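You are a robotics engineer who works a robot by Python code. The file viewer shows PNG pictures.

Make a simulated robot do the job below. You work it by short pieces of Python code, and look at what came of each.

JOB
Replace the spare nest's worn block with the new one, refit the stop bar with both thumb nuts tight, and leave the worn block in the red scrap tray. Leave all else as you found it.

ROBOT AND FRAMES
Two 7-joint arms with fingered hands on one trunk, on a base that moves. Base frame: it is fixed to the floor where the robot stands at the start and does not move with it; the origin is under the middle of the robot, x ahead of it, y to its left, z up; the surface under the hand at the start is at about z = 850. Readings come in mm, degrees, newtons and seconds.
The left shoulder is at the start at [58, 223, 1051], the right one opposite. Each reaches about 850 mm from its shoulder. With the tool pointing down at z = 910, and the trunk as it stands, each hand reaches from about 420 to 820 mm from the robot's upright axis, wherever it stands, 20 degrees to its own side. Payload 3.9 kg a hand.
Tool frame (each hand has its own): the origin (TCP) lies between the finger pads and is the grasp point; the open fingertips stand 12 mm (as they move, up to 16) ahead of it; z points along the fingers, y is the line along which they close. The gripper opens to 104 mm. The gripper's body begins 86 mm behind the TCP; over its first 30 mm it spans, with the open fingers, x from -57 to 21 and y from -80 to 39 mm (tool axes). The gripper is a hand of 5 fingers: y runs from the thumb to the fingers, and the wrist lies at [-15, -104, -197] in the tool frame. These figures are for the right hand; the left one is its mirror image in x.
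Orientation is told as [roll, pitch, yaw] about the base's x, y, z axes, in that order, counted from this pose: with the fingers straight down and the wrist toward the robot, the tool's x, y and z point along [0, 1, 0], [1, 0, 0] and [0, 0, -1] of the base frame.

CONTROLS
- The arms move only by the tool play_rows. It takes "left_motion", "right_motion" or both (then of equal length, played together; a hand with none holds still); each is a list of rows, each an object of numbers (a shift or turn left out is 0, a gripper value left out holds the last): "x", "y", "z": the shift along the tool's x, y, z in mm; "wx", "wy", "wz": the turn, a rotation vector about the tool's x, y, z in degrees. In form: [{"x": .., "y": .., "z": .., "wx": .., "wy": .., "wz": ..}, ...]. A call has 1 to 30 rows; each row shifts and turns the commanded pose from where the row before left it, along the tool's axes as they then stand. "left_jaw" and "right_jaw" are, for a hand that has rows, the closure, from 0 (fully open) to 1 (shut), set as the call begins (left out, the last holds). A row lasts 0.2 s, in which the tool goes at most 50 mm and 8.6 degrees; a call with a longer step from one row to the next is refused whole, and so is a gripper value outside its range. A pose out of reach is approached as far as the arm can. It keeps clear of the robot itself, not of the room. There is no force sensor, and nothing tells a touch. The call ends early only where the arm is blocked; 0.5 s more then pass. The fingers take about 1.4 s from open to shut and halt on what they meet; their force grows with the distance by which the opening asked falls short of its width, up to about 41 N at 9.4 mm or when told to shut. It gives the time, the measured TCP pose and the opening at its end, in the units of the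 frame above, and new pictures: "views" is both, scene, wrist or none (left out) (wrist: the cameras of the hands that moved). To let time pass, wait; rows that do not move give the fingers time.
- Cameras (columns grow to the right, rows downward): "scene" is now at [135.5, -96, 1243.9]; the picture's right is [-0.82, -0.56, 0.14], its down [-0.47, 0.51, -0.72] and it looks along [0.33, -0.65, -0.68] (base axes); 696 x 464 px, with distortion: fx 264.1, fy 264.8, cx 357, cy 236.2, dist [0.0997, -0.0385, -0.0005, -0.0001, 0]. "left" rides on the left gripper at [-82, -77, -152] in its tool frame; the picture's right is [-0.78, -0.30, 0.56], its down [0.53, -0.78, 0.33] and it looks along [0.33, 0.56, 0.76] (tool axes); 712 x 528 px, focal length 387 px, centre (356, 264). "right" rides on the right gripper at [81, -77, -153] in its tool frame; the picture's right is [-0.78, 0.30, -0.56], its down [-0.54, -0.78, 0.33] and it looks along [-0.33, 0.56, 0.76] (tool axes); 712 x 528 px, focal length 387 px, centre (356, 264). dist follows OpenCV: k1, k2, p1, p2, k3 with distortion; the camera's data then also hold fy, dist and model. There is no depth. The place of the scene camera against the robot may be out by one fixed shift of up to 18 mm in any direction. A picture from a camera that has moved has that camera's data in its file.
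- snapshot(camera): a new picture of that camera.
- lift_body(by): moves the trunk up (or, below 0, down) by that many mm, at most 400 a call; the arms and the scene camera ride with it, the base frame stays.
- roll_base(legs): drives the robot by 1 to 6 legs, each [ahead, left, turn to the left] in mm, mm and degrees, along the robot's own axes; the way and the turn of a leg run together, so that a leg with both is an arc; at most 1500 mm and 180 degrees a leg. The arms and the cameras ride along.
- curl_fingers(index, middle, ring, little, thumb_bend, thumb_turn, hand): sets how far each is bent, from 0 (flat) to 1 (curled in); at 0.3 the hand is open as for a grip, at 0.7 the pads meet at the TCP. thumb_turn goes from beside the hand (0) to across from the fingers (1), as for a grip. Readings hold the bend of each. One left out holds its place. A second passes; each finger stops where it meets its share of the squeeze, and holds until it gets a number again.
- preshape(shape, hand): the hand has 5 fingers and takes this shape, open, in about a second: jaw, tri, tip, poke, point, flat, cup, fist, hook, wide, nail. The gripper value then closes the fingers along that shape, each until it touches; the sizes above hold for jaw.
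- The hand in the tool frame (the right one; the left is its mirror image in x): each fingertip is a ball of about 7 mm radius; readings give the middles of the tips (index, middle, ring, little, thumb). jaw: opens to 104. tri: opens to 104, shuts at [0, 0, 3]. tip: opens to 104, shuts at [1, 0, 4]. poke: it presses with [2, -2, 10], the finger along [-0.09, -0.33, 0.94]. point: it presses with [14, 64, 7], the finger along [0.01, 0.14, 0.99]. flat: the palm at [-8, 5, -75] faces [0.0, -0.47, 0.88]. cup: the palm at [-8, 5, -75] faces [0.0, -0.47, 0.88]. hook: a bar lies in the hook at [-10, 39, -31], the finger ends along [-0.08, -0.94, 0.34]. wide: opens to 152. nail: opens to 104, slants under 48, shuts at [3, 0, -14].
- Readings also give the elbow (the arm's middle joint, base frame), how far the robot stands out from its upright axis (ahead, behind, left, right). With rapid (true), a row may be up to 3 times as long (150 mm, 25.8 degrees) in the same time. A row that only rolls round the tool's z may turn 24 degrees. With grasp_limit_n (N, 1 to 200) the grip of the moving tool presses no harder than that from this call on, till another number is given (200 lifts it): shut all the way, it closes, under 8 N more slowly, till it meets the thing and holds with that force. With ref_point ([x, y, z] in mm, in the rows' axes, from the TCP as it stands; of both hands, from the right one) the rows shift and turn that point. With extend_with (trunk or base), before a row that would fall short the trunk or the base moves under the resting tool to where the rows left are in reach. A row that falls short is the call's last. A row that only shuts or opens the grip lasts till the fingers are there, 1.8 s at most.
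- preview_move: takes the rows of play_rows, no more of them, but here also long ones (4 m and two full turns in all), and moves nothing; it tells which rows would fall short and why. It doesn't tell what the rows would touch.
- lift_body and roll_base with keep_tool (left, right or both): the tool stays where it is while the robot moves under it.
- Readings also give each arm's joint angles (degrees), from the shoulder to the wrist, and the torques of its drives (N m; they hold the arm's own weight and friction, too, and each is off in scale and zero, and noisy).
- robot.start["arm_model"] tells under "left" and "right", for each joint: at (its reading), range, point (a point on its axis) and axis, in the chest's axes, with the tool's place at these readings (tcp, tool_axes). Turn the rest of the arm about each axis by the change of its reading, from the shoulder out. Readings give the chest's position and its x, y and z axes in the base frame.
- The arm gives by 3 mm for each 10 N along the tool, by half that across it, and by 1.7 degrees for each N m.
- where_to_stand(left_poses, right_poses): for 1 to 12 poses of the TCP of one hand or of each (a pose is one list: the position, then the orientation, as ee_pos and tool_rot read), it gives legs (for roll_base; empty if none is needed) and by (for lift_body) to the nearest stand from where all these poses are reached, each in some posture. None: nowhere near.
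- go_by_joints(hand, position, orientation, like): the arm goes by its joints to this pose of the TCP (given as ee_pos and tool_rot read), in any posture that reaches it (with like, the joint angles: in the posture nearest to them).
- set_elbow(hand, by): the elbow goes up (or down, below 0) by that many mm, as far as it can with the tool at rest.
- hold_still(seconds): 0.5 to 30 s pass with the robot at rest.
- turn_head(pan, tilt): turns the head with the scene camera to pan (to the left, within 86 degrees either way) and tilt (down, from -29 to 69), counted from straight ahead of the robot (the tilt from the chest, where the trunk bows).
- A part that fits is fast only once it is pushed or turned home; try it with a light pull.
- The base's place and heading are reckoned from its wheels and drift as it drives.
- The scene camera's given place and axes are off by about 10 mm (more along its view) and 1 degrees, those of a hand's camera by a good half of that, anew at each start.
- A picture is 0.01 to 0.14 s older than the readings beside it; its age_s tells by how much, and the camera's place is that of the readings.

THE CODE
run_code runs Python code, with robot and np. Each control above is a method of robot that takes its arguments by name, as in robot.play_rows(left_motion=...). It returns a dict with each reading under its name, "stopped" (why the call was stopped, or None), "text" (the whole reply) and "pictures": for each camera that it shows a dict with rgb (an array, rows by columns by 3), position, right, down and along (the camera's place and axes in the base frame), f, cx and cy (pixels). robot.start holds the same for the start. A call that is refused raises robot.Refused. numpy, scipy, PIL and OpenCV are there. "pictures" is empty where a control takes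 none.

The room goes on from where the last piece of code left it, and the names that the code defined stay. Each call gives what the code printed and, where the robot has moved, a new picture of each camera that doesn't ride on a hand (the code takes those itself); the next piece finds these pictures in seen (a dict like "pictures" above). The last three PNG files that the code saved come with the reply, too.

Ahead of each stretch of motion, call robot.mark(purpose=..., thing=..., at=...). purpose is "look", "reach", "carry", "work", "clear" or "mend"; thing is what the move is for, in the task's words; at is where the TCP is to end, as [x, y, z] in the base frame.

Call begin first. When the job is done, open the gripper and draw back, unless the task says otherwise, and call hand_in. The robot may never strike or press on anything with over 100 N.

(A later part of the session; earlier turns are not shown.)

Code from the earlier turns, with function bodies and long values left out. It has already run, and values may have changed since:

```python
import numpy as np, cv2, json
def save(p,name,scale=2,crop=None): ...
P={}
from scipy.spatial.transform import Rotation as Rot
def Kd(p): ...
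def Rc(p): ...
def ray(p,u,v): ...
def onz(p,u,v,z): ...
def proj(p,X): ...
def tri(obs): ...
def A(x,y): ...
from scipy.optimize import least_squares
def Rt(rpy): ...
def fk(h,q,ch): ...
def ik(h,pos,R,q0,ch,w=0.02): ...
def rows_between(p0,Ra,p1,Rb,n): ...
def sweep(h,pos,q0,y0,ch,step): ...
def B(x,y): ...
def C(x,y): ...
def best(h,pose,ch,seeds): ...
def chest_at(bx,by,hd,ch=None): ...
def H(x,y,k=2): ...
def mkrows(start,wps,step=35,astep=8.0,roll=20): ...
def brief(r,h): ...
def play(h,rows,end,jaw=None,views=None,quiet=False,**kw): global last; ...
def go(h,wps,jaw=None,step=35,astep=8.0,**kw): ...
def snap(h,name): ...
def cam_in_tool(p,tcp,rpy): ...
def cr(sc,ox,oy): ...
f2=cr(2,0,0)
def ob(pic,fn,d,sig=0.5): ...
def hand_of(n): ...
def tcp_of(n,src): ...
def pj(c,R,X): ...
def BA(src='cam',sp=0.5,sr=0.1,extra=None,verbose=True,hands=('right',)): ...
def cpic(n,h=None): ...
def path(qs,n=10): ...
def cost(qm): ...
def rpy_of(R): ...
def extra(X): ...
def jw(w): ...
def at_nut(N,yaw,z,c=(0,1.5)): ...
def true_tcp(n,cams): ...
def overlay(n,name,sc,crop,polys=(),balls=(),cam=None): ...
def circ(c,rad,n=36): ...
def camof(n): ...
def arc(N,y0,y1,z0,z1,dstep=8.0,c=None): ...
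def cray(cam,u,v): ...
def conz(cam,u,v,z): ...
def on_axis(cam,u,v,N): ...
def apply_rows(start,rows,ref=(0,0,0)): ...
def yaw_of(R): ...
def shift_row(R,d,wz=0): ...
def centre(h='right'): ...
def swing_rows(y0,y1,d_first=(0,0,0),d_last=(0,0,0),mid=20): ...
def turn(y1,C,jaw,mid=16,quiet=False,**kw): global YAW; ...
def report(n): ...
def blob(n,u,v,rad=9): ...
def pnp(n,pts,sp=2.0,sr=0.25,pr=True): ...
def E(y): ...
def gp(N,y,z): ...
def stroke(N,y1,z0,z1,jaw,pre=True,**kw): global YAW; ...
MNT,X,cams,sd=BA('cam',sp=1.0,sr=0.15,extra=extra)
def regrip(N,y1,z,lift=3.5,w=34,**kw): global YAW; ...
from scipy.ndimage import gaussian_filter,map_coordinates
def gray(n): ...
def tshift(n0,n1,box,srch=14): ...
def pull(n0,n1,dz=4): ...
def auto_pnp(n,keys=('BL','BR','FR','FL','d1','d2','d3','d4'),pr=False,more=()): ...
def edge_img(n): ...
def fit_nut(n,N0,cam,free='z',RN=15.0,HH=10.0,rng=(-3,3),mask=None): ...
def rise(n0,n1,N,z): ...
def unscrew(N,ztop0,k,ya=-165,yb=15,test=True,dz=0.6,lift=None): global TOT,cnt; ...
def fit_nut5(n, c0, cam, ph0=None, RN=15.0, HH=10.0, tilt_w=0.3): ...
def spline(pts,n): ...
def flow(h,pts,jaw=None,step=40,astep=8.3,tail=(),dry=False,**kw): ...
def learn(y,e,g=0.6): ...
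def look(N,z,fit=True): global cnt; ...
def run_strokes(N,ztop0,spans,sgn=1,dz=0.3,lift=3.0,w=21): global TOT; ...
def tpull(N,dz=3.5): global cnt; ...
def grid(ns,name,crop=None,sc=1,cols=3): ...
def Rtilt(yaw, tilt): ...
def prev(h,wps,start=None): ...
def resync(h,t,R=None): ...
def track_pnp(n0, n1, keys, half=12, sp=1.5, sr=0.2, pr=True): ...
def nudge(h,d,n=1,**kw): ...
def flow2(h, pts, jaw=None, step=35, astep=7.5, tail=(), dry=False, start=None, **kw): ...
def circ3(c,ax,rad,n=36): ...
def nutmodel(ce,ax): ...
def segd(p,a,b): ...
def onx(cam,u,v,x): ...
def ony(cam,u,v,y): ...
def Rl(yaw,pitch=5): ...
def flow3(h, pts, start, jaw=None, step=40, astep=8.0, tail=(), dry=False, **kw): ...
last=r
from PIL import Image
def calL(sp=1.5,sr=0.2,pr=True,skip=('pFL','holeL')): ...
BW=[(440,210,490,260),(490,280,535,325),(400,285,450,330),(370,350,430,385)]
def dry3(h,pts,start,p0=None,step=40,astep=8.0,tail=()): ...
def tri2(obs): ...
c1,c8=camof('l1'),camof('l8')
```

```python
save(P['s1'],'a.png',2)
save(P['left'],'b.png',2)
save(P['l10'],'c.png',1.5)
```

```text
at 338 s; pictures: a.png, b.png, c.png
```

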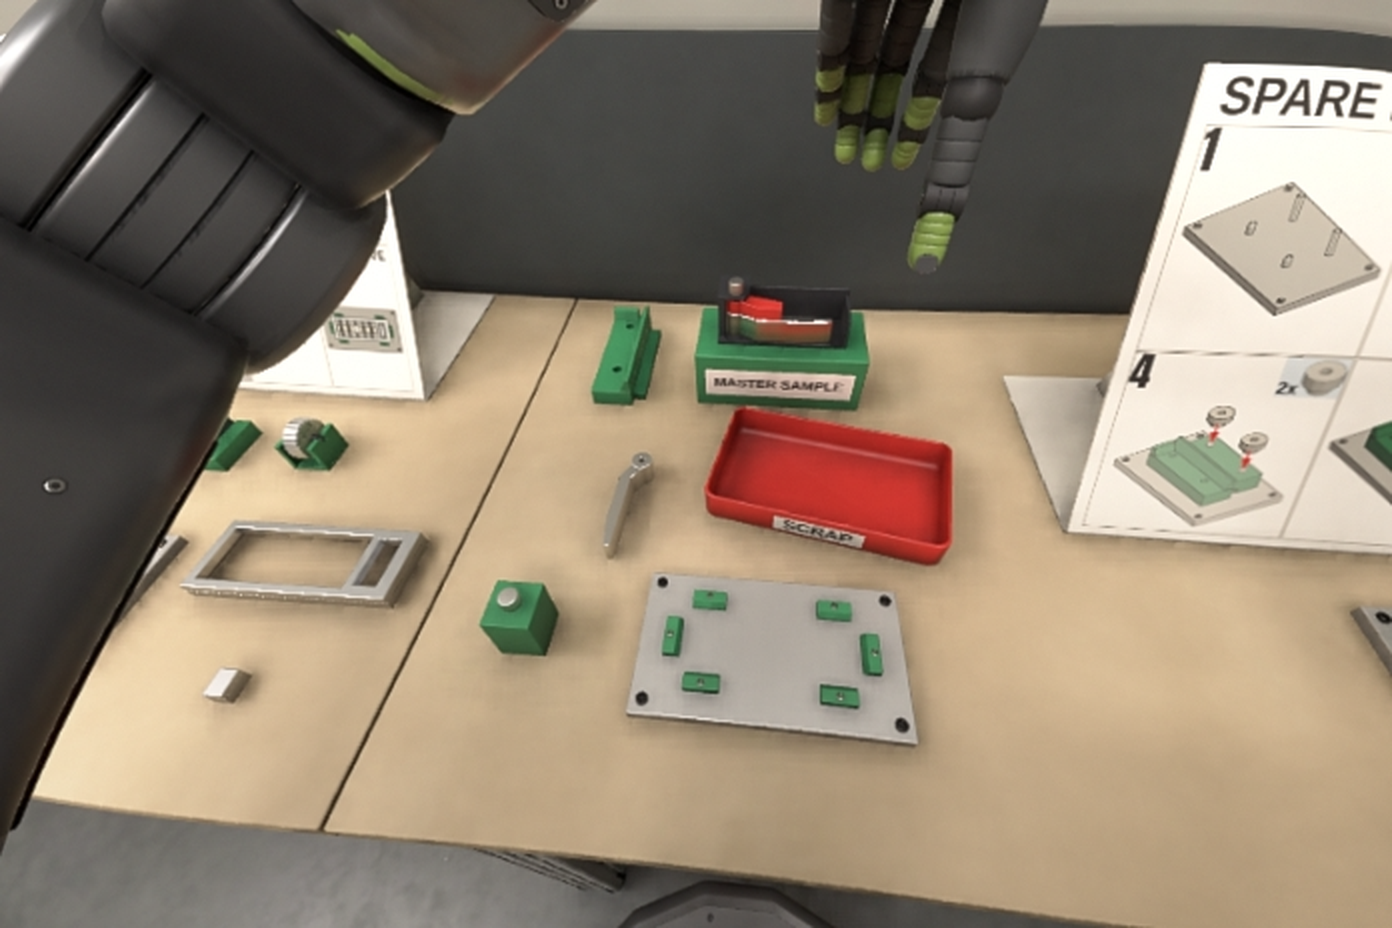

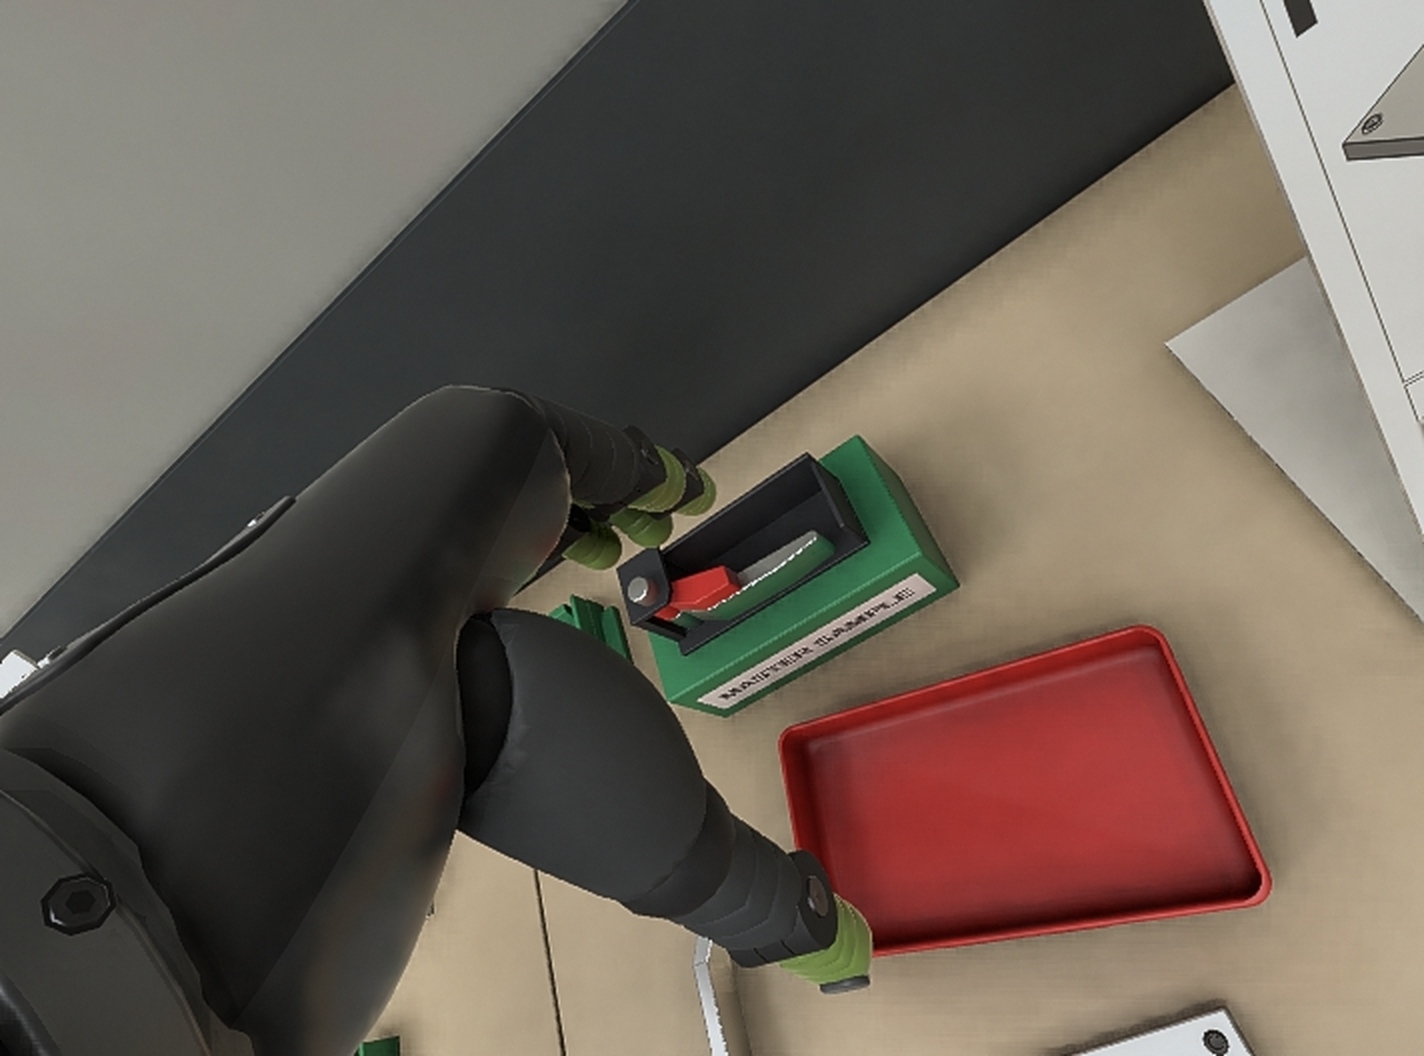

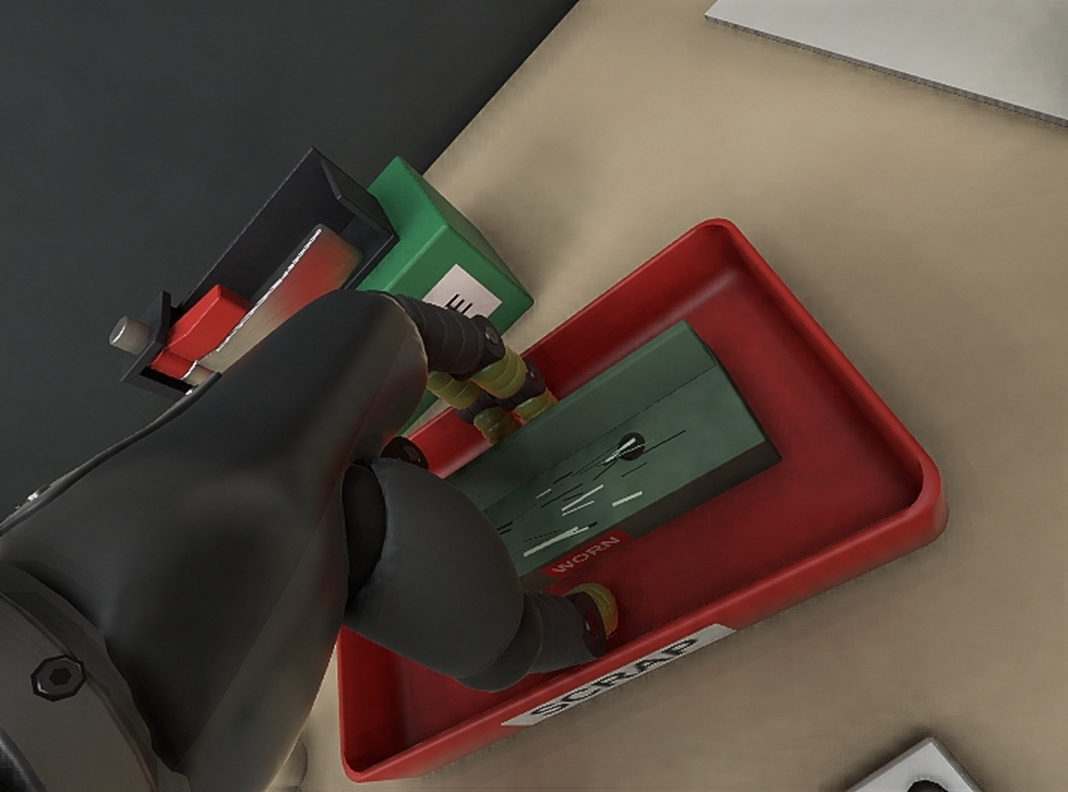

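```python
pth=[[489,-54,905,-13.2,2],[497,-20,925,-22,-3],[512,70,928,-48,-2],[555,158,928,-78,2],[640,159,918,-90,5]]
for tl in ([([650,157,890],Rl(-90,5),1),([650,157,866],Rl(-90,5),1)],[([658,157,890],Rl(-90,5),1),([658,157,866],Rl(-90,5),1)],[([668,157,890],Rl(-90,5),1),([668,157,866],Rl(-90,5),1)]):
    rows,end,q=dry3('left',pth,(-13.2,5),tail=tl)
    print(len(rows),robot.preview_move(left_motion=rows)['text'].split('\n')[0])
print(np.round(q))
```

```text
17 every row is in reach
17 every row is in reach
17 left hand would fall short: row 16, 17 (row 16: joint 4 at its end (1 is at the shoulder); short by 4.0 mm and 0.0 degrees; the last pose is in reach with the trunk moved by -50.0 mm; with extend_with the robot looks for a place from which the rows are in reach)
[[489. -54. 895. -13.   3.]
 [490. -50. 912. -14.   1.]
 [495. -29. 923. -20.  -3.]
 [499.  -7. 926. -25.  -3.]
 [503.  16. 927. -32.  -3.]
 [506.  41. 928. -39.  -2.]
 [511.  65. 928. -46.  -2.]
 [517.  91. 928. -54.  -2.]
 [526. 119. 928. -62.  -1.]
 [536. 143. 928. -69.   1.]
 [549. 156. 928. -76.   2.]
 [565. 158. 927. -81.   3.]
 [589. 159. 925. -85.   3.]
 [615. 159. 921. -88.   4.]
 [640. 159. 918. -90.   5.]]
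at 338 s; pictures: scene
```

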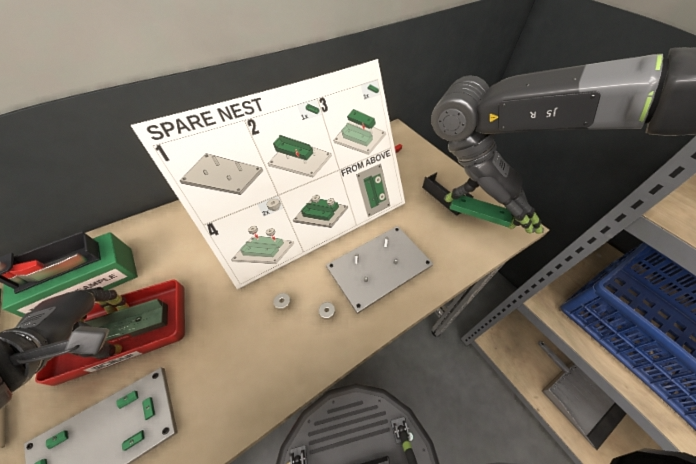

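```python
robot.mark(purpose='reach',thing='new block',at=[655,157,867])
r=flow3('left',[[489,-54,905,-13.2,2],[497,-20,925,-22,-3],[512,70,928,-48,-2],[553,154,928,-77,2],[632,159,920,-90,5]],(-13.2,5))
snap('left','l11');report('l11')
save(P['l11'],'a.png',2)
```

```text
t 341.3 left pos [632.4 158.8 920.6] rot [  0.   -5.3 -89.8] w 55.3 | err [ 0.4 -0.2  0.6] [-0.3 -0.   0.2] stopped None
    q [  91.6   74.  -110.8   42.3  147.2  -87.  -107.7] elbow [ 360.   203.6 1176.4]
  cam-cmd [-0.61 -0.04  0.2 ] rpy [  0.12  -5.34 -89.82] tips [[-8.2, 35.2, 3.9], [9.2, 35.3, 3.7], [0.0, -35.9, 2.3]]
at 341 s; pictures: scene, a.png
```

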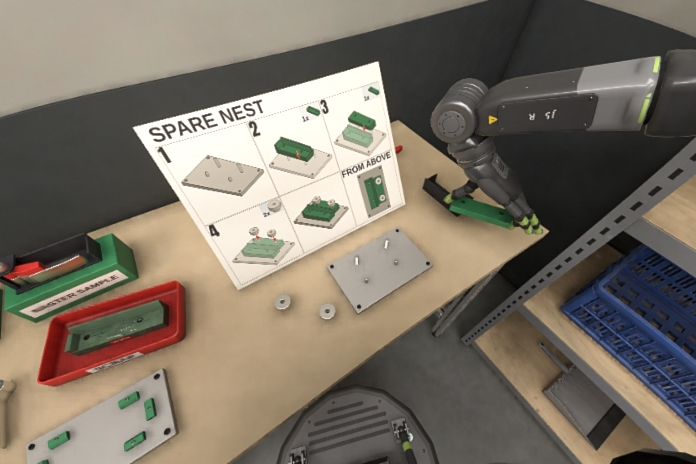

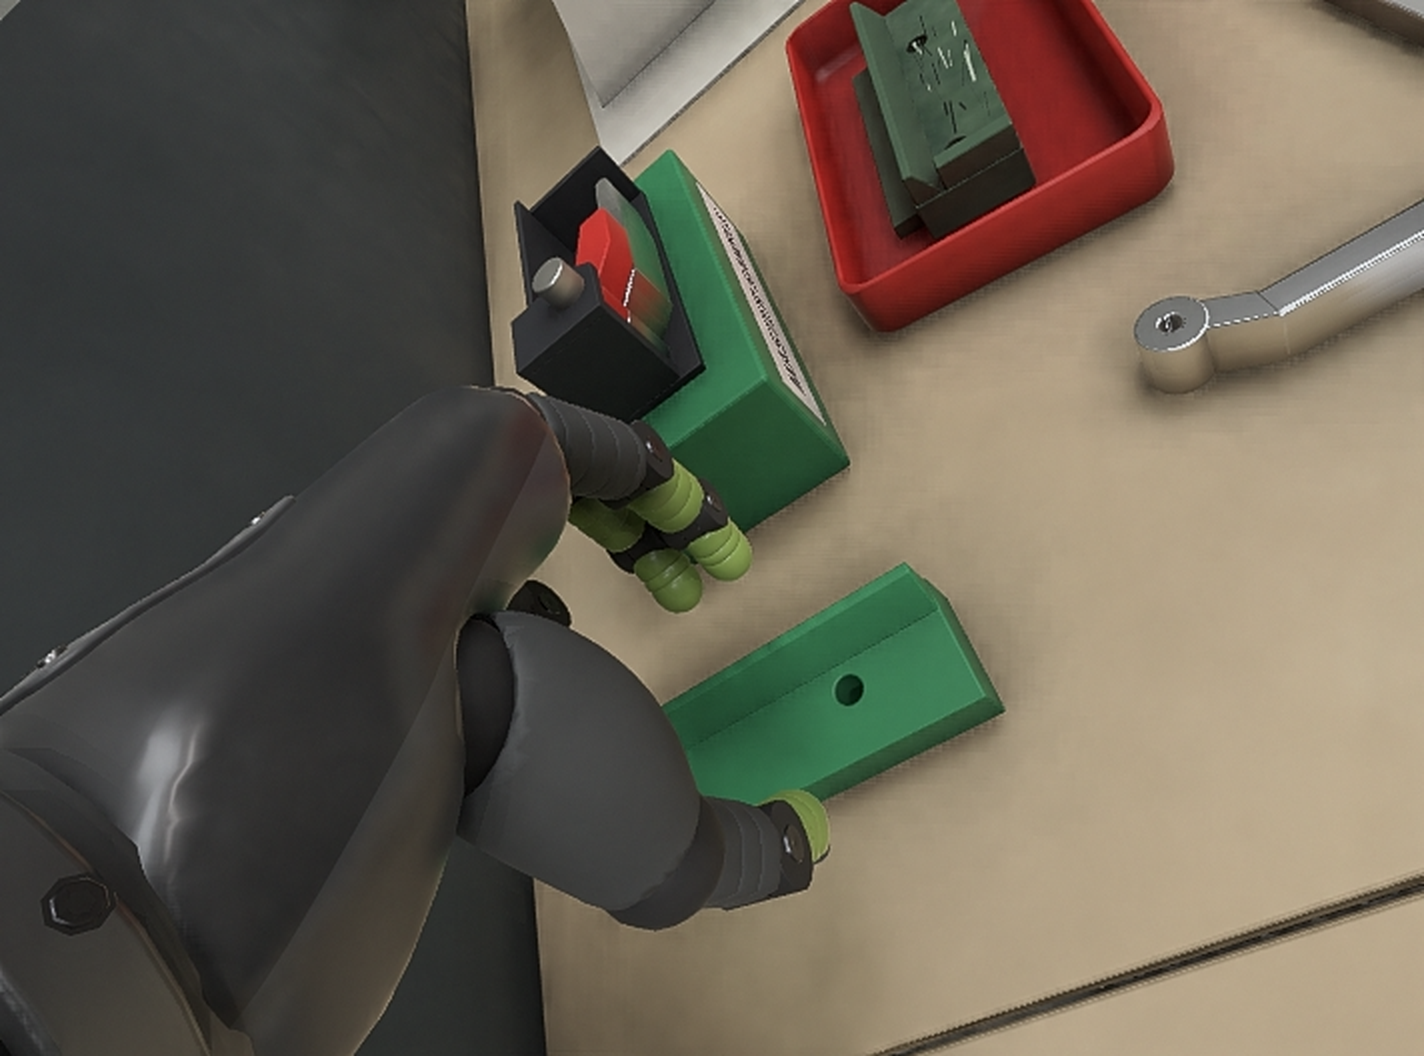

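```python
def enh(n,name,sc,crop,lo=None,hi=None):
    im=Image.fromarray(P[n]['rgb']).crop(crop);a=np.asarray(im).astype(float)
    lo=np.percentile(a,1) if lo is None else lo;hi=np.percentile(a,97) if hi is None else hi
    im=Image.fromarray(np.clip((a-lo)/(hi-lo)*255,0,255).astype(np.uint8)).resize((int(im.width*sc),int(im.height*sc)),Image.BICUBIC);im.save(name)
enh('l4','a.png',7,(390,205,550,375),0,120)
enh('l11','b.png',7,(370,265,530,410),0,180)
enh('l3','c.png',7,(410,230,570,390),0,120)
```

```text
at 341 s; pictures: a.png, b.png, c.png
```

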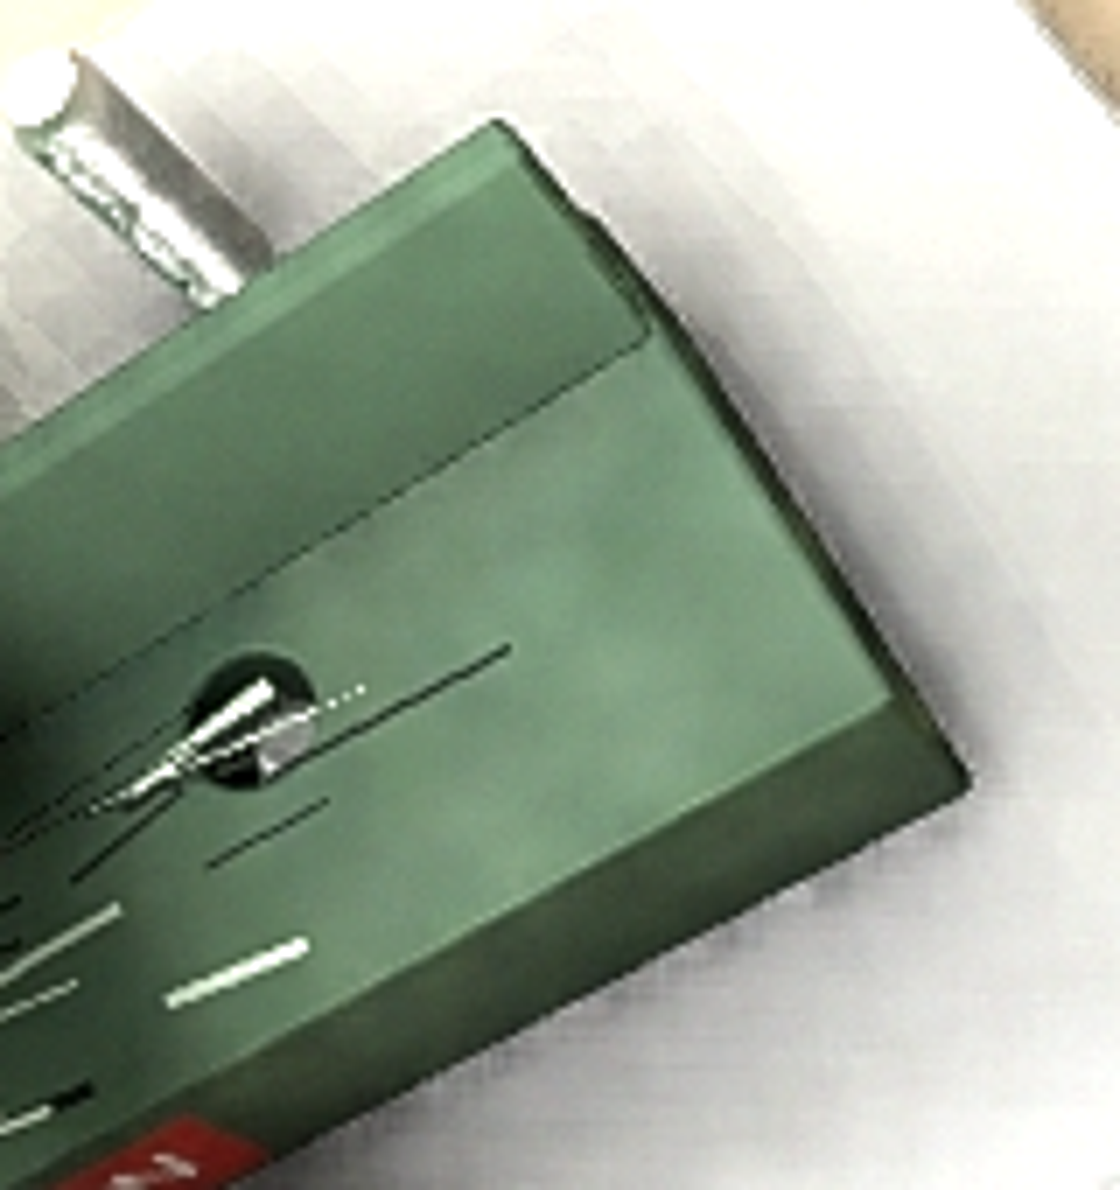

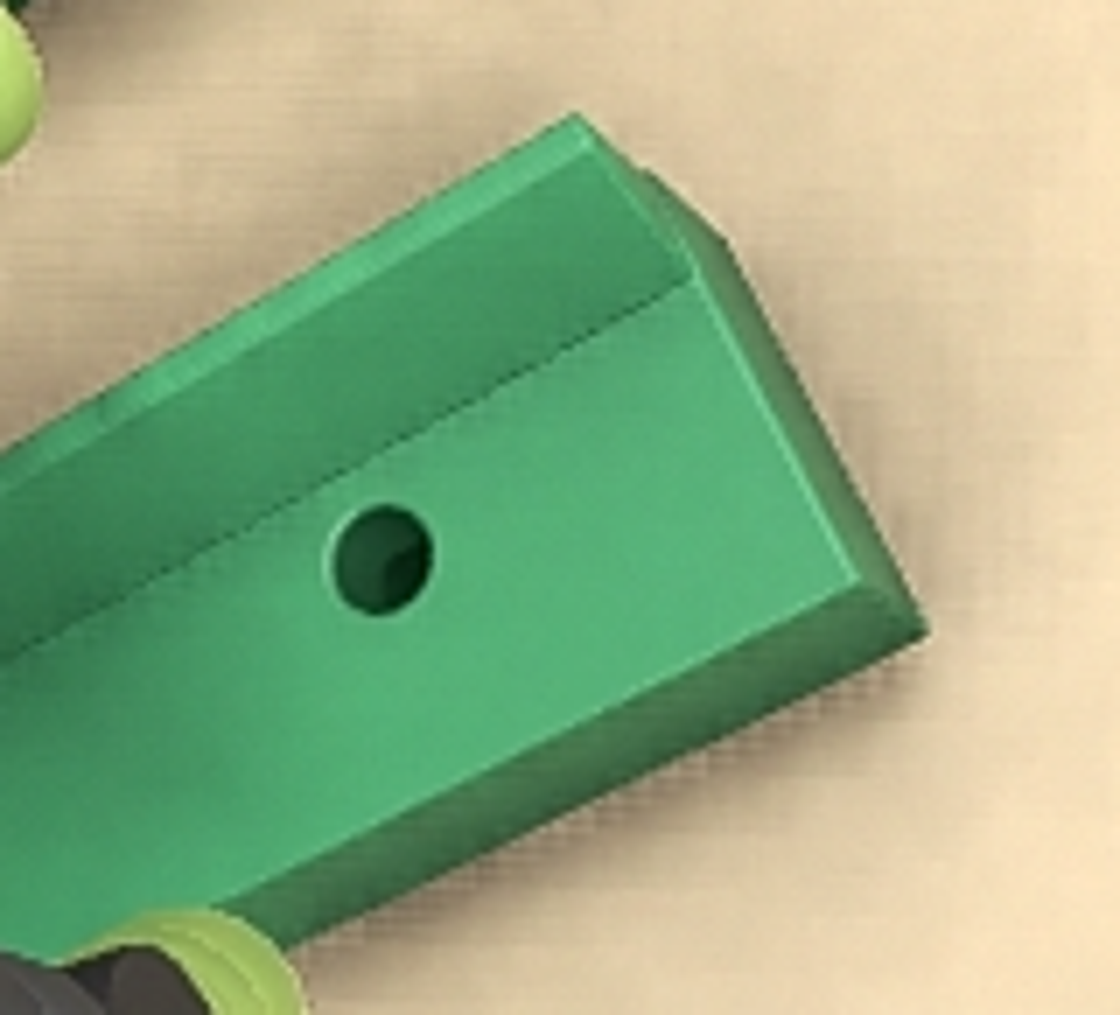

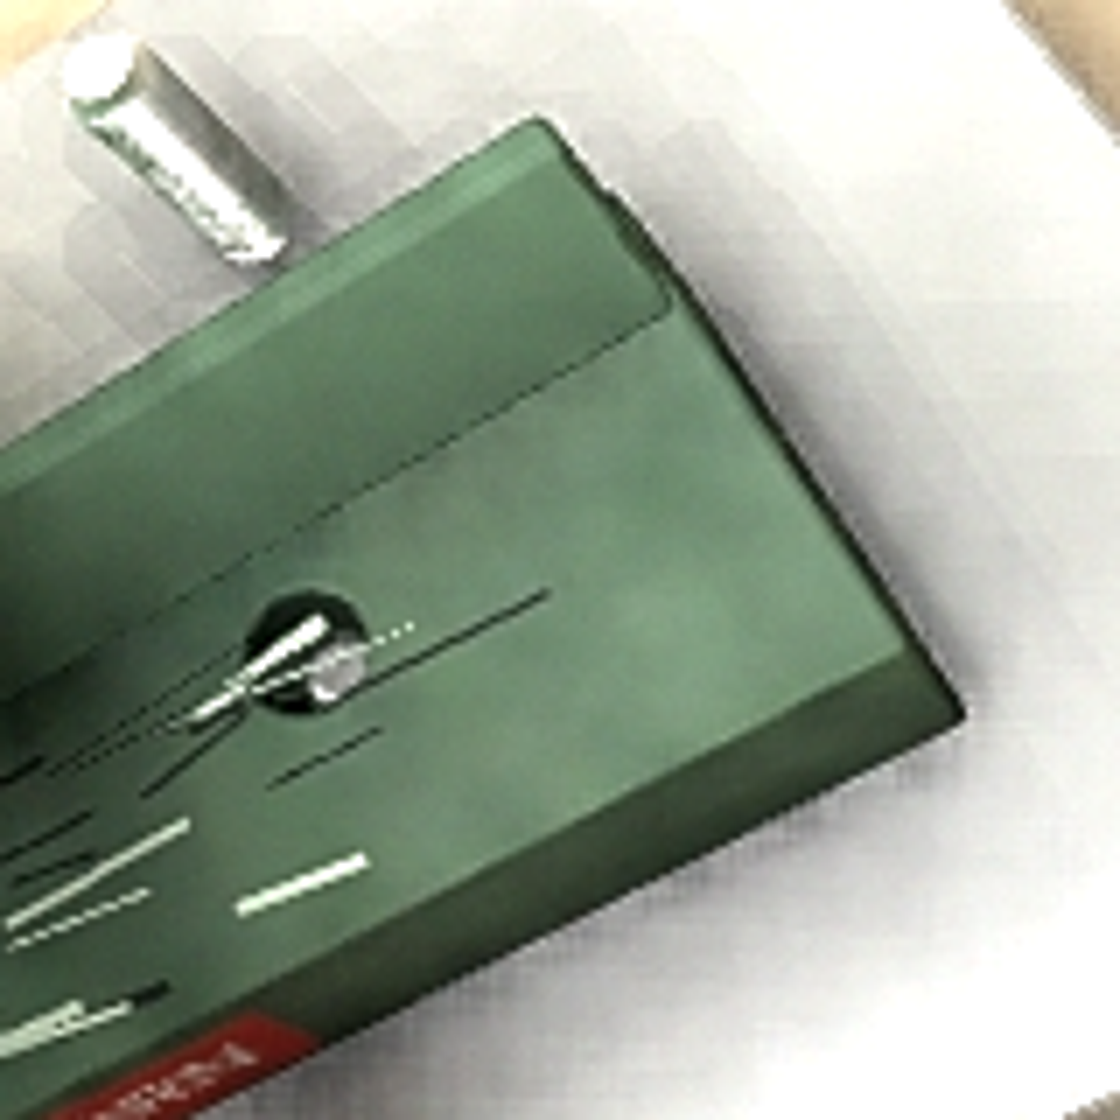

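```python
from scipy.ndimage import map_coordinates
HEAD=np.degrees(np.arctan2(-(X['holeL'][0]-X['holeR'][0]),X['holeL'][1]-X['holeR'][1]));print('hole heading',HEAD, 'stud heading',np.degrees(np.arctan2(-(X['nut1'][0]-X['nut2'][0]),X['nut1'][1]-X['nut2'][1])),'bolts',np.degrees(np.arctan2(-(X['BL'][0]-X['BR'][0]),X['BL'][1]-X['BR'][1])))
def Rz(a): return Rot.from_euler('z',a,degrees=True).as_matrix()
B0=(np.array([324.9,-527.5,857.0]),Rz(-1.67))
pk={'l4':(cr(7,390,205),[(497,117),(520,155),(650,335),(890,696),(975,785),(252,721)]),
    'l3':(cr(7,410,230),[(538,114),(560,150),(672,312),(905,648),(968,715),(306,652)])}
zs=[32.4,32.4,18,18,0,18];MP=[]
for n,(fn,ps) in pk.items():
    m=np.array([B0[1].T@(conz(cams[n],*fn(*p),857+z)-B0[0]) for p,z in zip(ps,zs)]);print(n,m.round(2).tolist());MP.append(m)
MP=np.mean(MP,0)
fn=cr(7,370,265);uv=np.array([fn(*p) for p in [(575,112),(595,148),(695,278),(860,578),(931,634),(383,560)]]);c=camof('l11')
so=least_squares(lambda x:(pj(*c,x[:3]+MP@Rz(x[3]).T)-uv).ravel(),[625,157,848,-90]);print(so.x,so.fun.round(1))
so=least_squares(lambda x:(pj(*c,np.r_[x[:2],848]+MP@Rz(x[2]).T)-uv).ravel(),[625,157,-90]);print(so.x,so.fun.round(1))
```

```text
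hole heading -1.833928482644183 stud heading -1.7179450680032151 bolts -1.688956835738075
l4 [[18.64, -34.0, 32.4], [15.25, -33.97, 32.4], [8.73, -33.79, 18.0], [-19.77, -34.42, 18.0], [-19.33, -34.64, 0.0], [-0.19, 0.01, 18.0]]
l3 [[18.71, -33.99, 32.4], [15.35, -33.92, 32.4], [8.45, -33.57, 18.0], [-20.0, -34.35, 18.0], [-19.23, -34.56, 0.0], [-0.07, 0.16, 18.0]]
[623.7  149.4  848.91 -90.85] [ 0.3  0.2 -0.3 -0.2 -0.2 -0.1 -0.2  0.5  0.4 -0.5  0.  -0.1]
[623.88 148.98 -90.83] [ 0.4  0.4 -0.2  0.  -0.2  0.  -0.3  0.4  0.2 -0.6  0.2 -0.2]
at 341 s; pictures: none, as the robot has not moved
```

```python
GN=np.array([656.2,149.2,867.5]);EN=np.array([-0.6,0,0.2])
r=flow3('left',[[*(GN-EN+[-4,1.5,36]),-90.7,5],[*(GN-EN+[0,0,12]),-90.9,4.8]],(-90,5),step=25)
snap('left','l12');report('l12')
save(P['l12'],'a.png',2)
enh('l12','b.png',7,(390,205,550,375),0,180)
```

```text
t 342.5 left pos [657.  148.9 880.5] rot [  0.2  -5.  -90.9] w 55.3 | err [ 0.2 -0.3  1.2] [-0.2  -0.2   0.02] stopped None
    q [  78.6   62.6 -102.1   23.7  148.8  -91.2 -114.6] elbow [ 401.6  157.7 1142.8]
  cam-cmd [-0.26 -1.8   0.92] rpy [  0.15  -4.95 -91.05] tips [[-8.2, 35.2, 3.9], [9.2, 35.3, 3.7], [0.0, -35.9, 2.3]]
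at 343 s; pictures: scene, a.png, b.png
```

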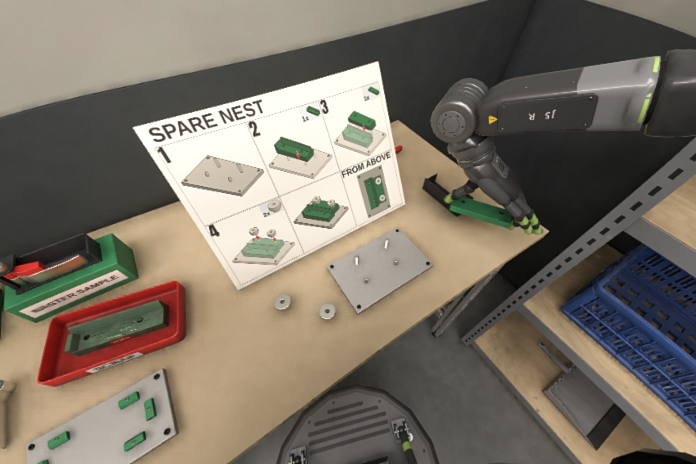

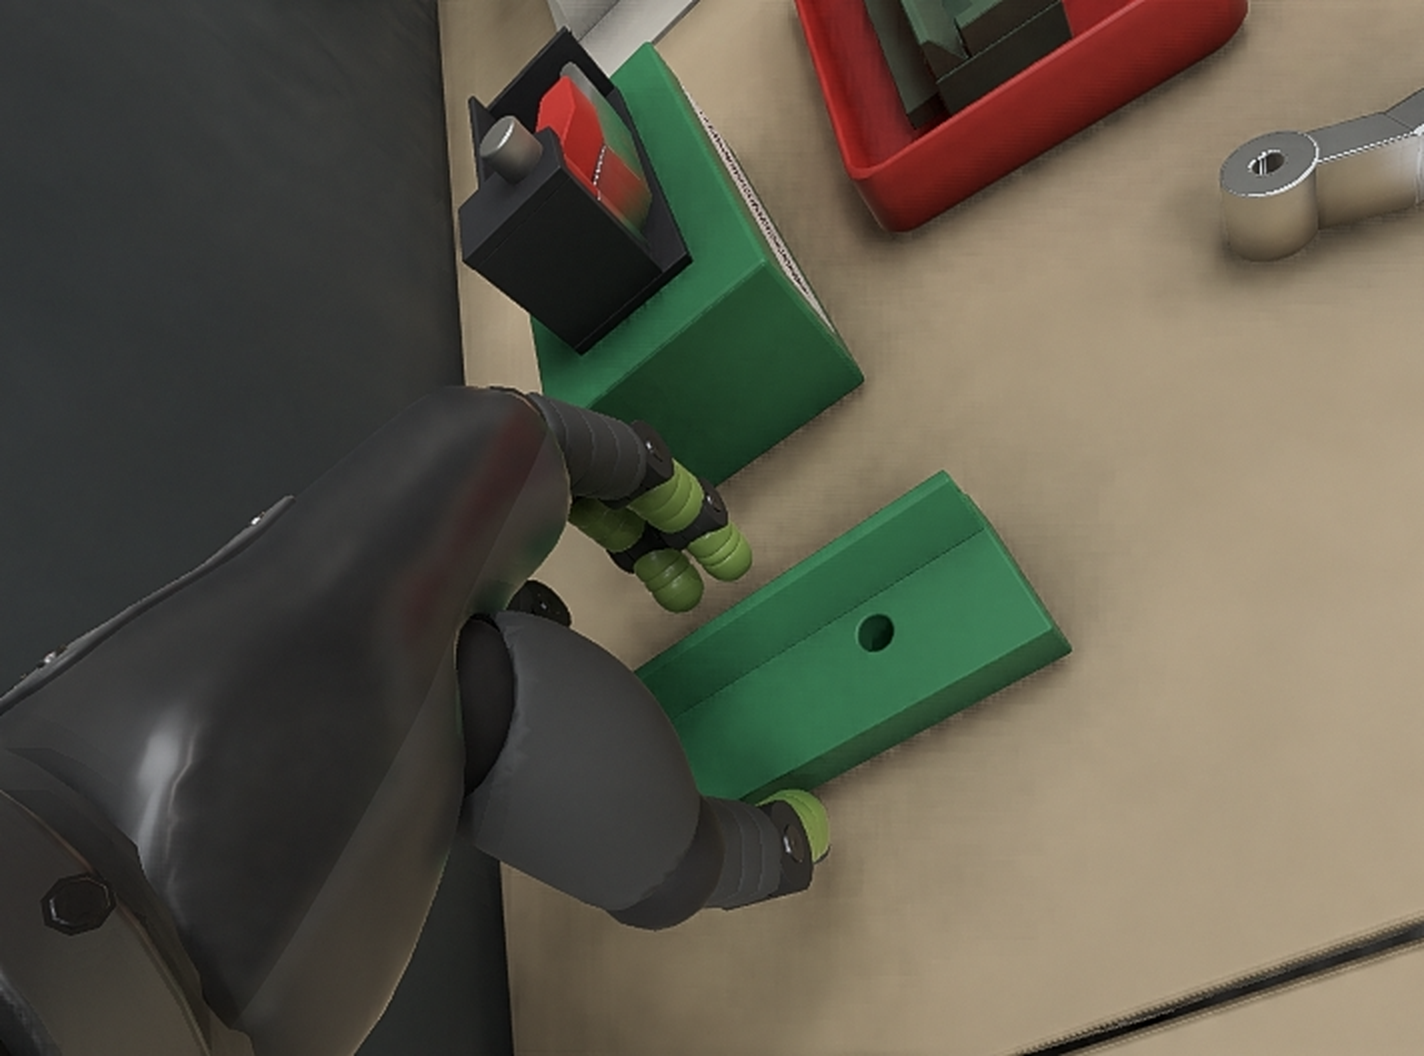

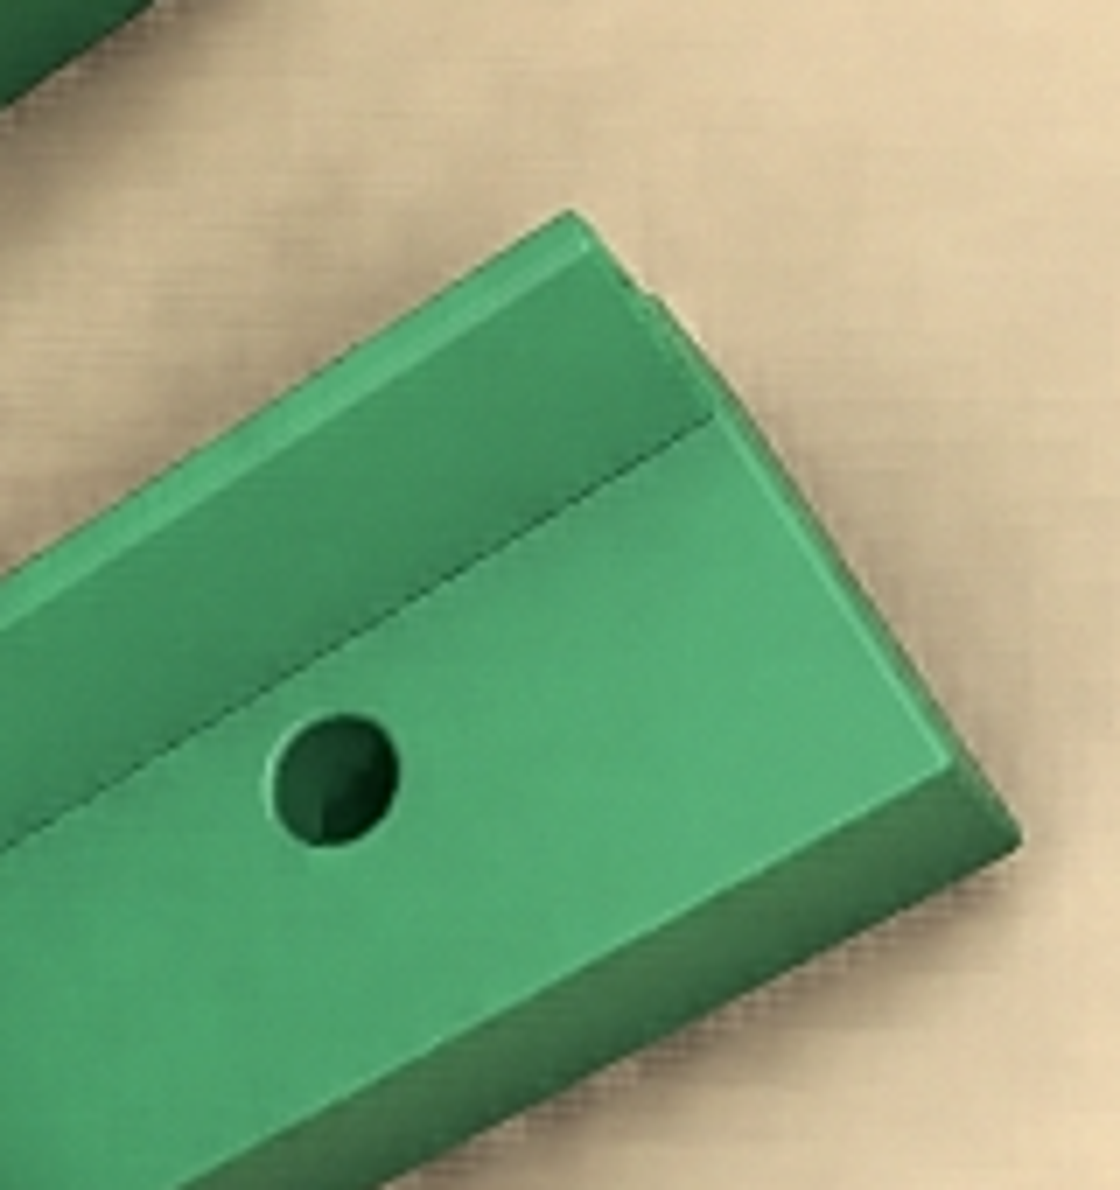

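```python
BL_={'ftr':([18.7,-30,32.4],[18.7,40,32.4],'s'),'ftf':([15.3,-30,32.4],[15.3,25,32.4],'s'),'fb':([8.6,-30,18],[8.6,35,18],'l'),
     'ft':([-19.9,-32,18],[-19.9,12,18],'s'),'fbot':([-19.3,-32,0],[-19.3,10,0],'s'),'et':([-18,-34.4,18],[5,-34.4,18],'s'),
     'fs':([18,-34,31.5],[13.5,-34,27],'s')}
OFF={k:np.zeros(2) for k in BL_}
def edge_pts(n,cam,pose,w=3.0,lines=None):
    im=P[n]['rgb'].astype(np.float32);im=np.stack([gaussian_filter(im[...,i],0.6) for i in range(3)],-1);out=[]
    def prof(u,nv):
        s=np.arange(-w-1,w+1.01,0.25);tv=np.array([-nv[1],nv[0]]);pr=0
        for dt in (-2,-1,0,1,2):
            q=u+dt*tv+s[:,None]*nv;pr=pr+np.stack([map_coordinates(im[...,i],[q[:,1],q[:,0]],order=1) for i in range(3)],1)
        return s,pr/5
    for k,(a,b,ty) in (lines or BL_).items():
        a,b=np.array(a,float),np.array(b,float);m=max(4,int(np.linalg.norm(b-a)/2.5))
        for t in np.linspace(0,1,m):
            p=a+(b-a)*t;q=pj(*cam,pose[0]+np.array([p,p+(b-a)*0.01])@pose[1].T);tv=q[1]-q[0];tv/=np.linalg.norm(tv);nv=np.array([-tv[1],tv[0]])
            if not(6<q[0,0]<705 and 6<q[0,1]<521): continue
            s,pr=prof(q[0],nv)
            if ty=='s': g=np.linalg.norm(pr[6:]-pr[:-6],axis=1);ss=s[3:-3]
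            else: gg=pr.mean(1);g=(gg[:-10]+gg[10:])/2-gg[5:-5];ss=s[5:-5]
            i=g.argmax()
            if i in(0,len(g)-1) or g[i]<(3 if ty=='s' else 1.0): continue
            d=ss[i]+0.25*0.5*(g[i-1]-g[i+1])/(g[i-1]-2*g[i]+g[i+1]);out.append((k,t,p,q[0]+d*nv,nv,d))
    return out
def hole_px(n,cam,pose,hp=(0,0,18),rad=4.4):
    im=P[n]['rgb'].astype(np.float32)[...,1];im=gaussian_filter(im,0.6)
    q=pj(*cam,pose[0]+np.array(circ(hp,rad,24)[:-1])@pose[1].T);c=q.mean(0);ds=[];A=[]
    for p in q:
        nv=(p-c)/np.linalg.norm(p-c);s=np.arange(-3.5,3.51,.25);z=p+s[:,None]*nv;pr=map_coordinates(im,[z[:,1],z[:,0]],order=1);g=pr[6:]-pr[:-6];i=g.argmax()
        if 0<i<len(g)-1 and g[i]>5: ds.append(s[3:-3][i]);A.append([*nv,1])
    A=np.array(A);ds=np.array(ds);x=least_squares(lambda x:A@x-ds,np.zeros(3),loss='cauchy',f_scale=0.3).x
    return pj(*cam,pose[0]+pose[1]@np.array(hp,float))[0]+x[:2],x[2]
HOFF=np.zeros(2)
def fit_block(n,cam,pose,st=(5,5,5,5,5,5),pr=True,its=3):
    p0=pose
    for it in range(its):
        e=edge_pts(n,cam,pose,w=3.5 if it==0 else 2.25);h,dr=hole_px(n,cam,pose)
        Pm=np.array([a[2] for a in e]);U=np.array([a[3] for a in e]);N=np.array([a[4] for a in e]);off=np.array([OFF[a[0]][0]+OFF[a[0]][1]*(a[1]-.5) for a in e])
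        def ps(x):
            Rr=p0[1]@Rot.from_rotvec(np.radians(x[3:])).as_matrix();c=np.array([0,33,15.]);return p0[0]+p0[1]@(c+x[:3])-Rr@c,Rr
        def f(x):
            t,Rr=ps(x);return np.r_[(((U-pj(*cam,t+Pm@Rr.T))*N).sum(1)-off)/0.5,(h-HOFF-pj(*cam,t+Rr@[0,0,18.])[0])/0.15,x/np.array(st)]
        so=least_squares(f,np.zeros(6),loss='cauchy',f_scale=1.0);pose=ps(so.x)
    res=so.fun[:len(e)]*0.5;sd=np.sqrt(np.diag(np.linalg.pinv(so.jac.T@so.jac)))
    if pr: print(n,'block',pose[0],Rot.from_matrix(pose[1]).as_euler('xyz',degrees=True),'d',so.x,'sd',sd,'\n   ',{k:(round(float(np.median([r for r,a in zip(res,e) if a[0]==k])),2),sum(a[0]==k for a in e)) for k in BL_ if any(a[0]==k for a in e)},'hole',so.fun[len(e):len(e)+2]*.15,round(dr,2))
    return pose
def show_block(n,cam,pose,name='a.png',sc=5,crop=(300,200,560,420)):
    pl=[pose[0]+np.array([a,b])@pose[1].T for a,b,_ in BL_.values()]+[pose[0]+np.array(circ([0,0,18],4.4))@pose[1].T]
    overlay(n,name,sc,crop,polys=pl,cam=cam)
for n in ('l3','l4','l5'):
    e=edge_pts(n,cams[n],B0)
    print(n,{k:(round(float(np.median([a[5] for a in e if a[0]==k])),2),round(float(np.std([a[5] for a in e if a[0]==k])),2),sum(a[0]==k for a in e)) for k in BL_ if any(a[0]==k for a in e)},hole_px(n,cams[n],B0)[0]-pj(*cams[n],B0[0]+[0,0,18])[0])
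BN=(np.array([623.7,149.4,848.7]),Rz(-90.85))
b11=fit_block('l11',camof('l11'),BN,st=(5,5,5,.1,.1,3))
fn=cr(7,390,205);uv=np.array([fn(*p) for p in [(572,208),(595,247),(716,414),(953,762),(1024,842),(336,781)]]);c=camof('l12')
so=least_squares(lambda x:(pj(*c,x[:3]+MP@Rz(x[3]).T)-uv).ravel(),[625,157,848,-90]);print(so.x,so.fun.round(1))
b12=fit_block('l12',c,(so.x[:3],Rz(so.x[3])),st=(5,5,5,.1,.1,3))
t,R=tcp_of('l12','cam');print('TCP in block',b12[1].T@(t-b12[0]),'worn',B0[1].T@(true_tcp('l5',cams)[0]-B0[0]))
show_block('l12',c,b12)
```

```text
l3 {'ftr': (0.32, 0.12, 26), 'ftf': (-0.08, 0.25, 20), 'fb': (0.11, 0.31, 25), 'ft': (-0.1, 0.08, 17), 'fbot': (-0.5, 0.08, 16), 'et': (2.37, 1.15, 9), 'fs': (-1.16, 0.5, 4)} [-0.19  0.66]
l4 {'ftr': (0.27, 0.23, 28), 'ftf': (-0.39, 0.09, 18), 'fb': (0.22, 0.23, 24), 'ft': (-0.26, 0.1, 17), 'fbot': (-0.48, 0.11, 16), 'et': (0.41, 0.1, 6), 'fs': (-1.52, 0.46, 4)} [0.12 0.48]
l5 {'ftr': (1.59, 0.27, 27), 'ftf': (1.01, 0.44, 20), 'fb': (1.45, 0.39, 26), 'ft': (1.55, 0.07, 17), 'fbot': (1.25, 0.07, 16), 'et': (0.44, 0.12, 6), 'fs': (-1.54, 0.5, 4)} [-0.33 -0.88]
l11 block [623.23 150.19 850.61] [  0.    -0.02 -90.92] d [-0.75 -0.48  1.91  0.   -0.02 -0.07] sd [0.2  0.11 0.33 0.1  0.1  0.13] 
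    {'ftr': (0.07, 28), 'ftf': (-0.45, 22), 'fb': (0.31, 26), 'ft': (0.04, 17), 'fbot': (-0.09, 16), 'et': (-0.03, 9), 'fs': (-0.9, 3)} hole [0.02 0.27] 0.26
[623.53 148.39 848.57 -90.8 ] [-0.   0.1 -0.1 -0.2 -0.1  0.3 -0.1  0.2  0.4 -0.2 -0.  -0.3]
l12 block [622.3  149.06 849.77] [ -0.01  -0.02 -90.77] d [-0.67 -1.24  1.2  -0.01 -0.02  0.03] sd [0.18 0.08 0.27 0.1  0.1  0.14] 
    {'ftr': (0.11, 28), 'ftf': (-0.6, 22), 'fb': (0.4, 26), 'ft': (0.03, 17), 'fbot': (-0.1, 16), 'et': (0.12, 9), 'fs': (1.79, 4)} hole [-1.63  1.13] 0.15
TCP in block [ 1.21 34.26 30.46] worn [-0.45 32.81 19.03]
at 343 s; pictures: a.png
```

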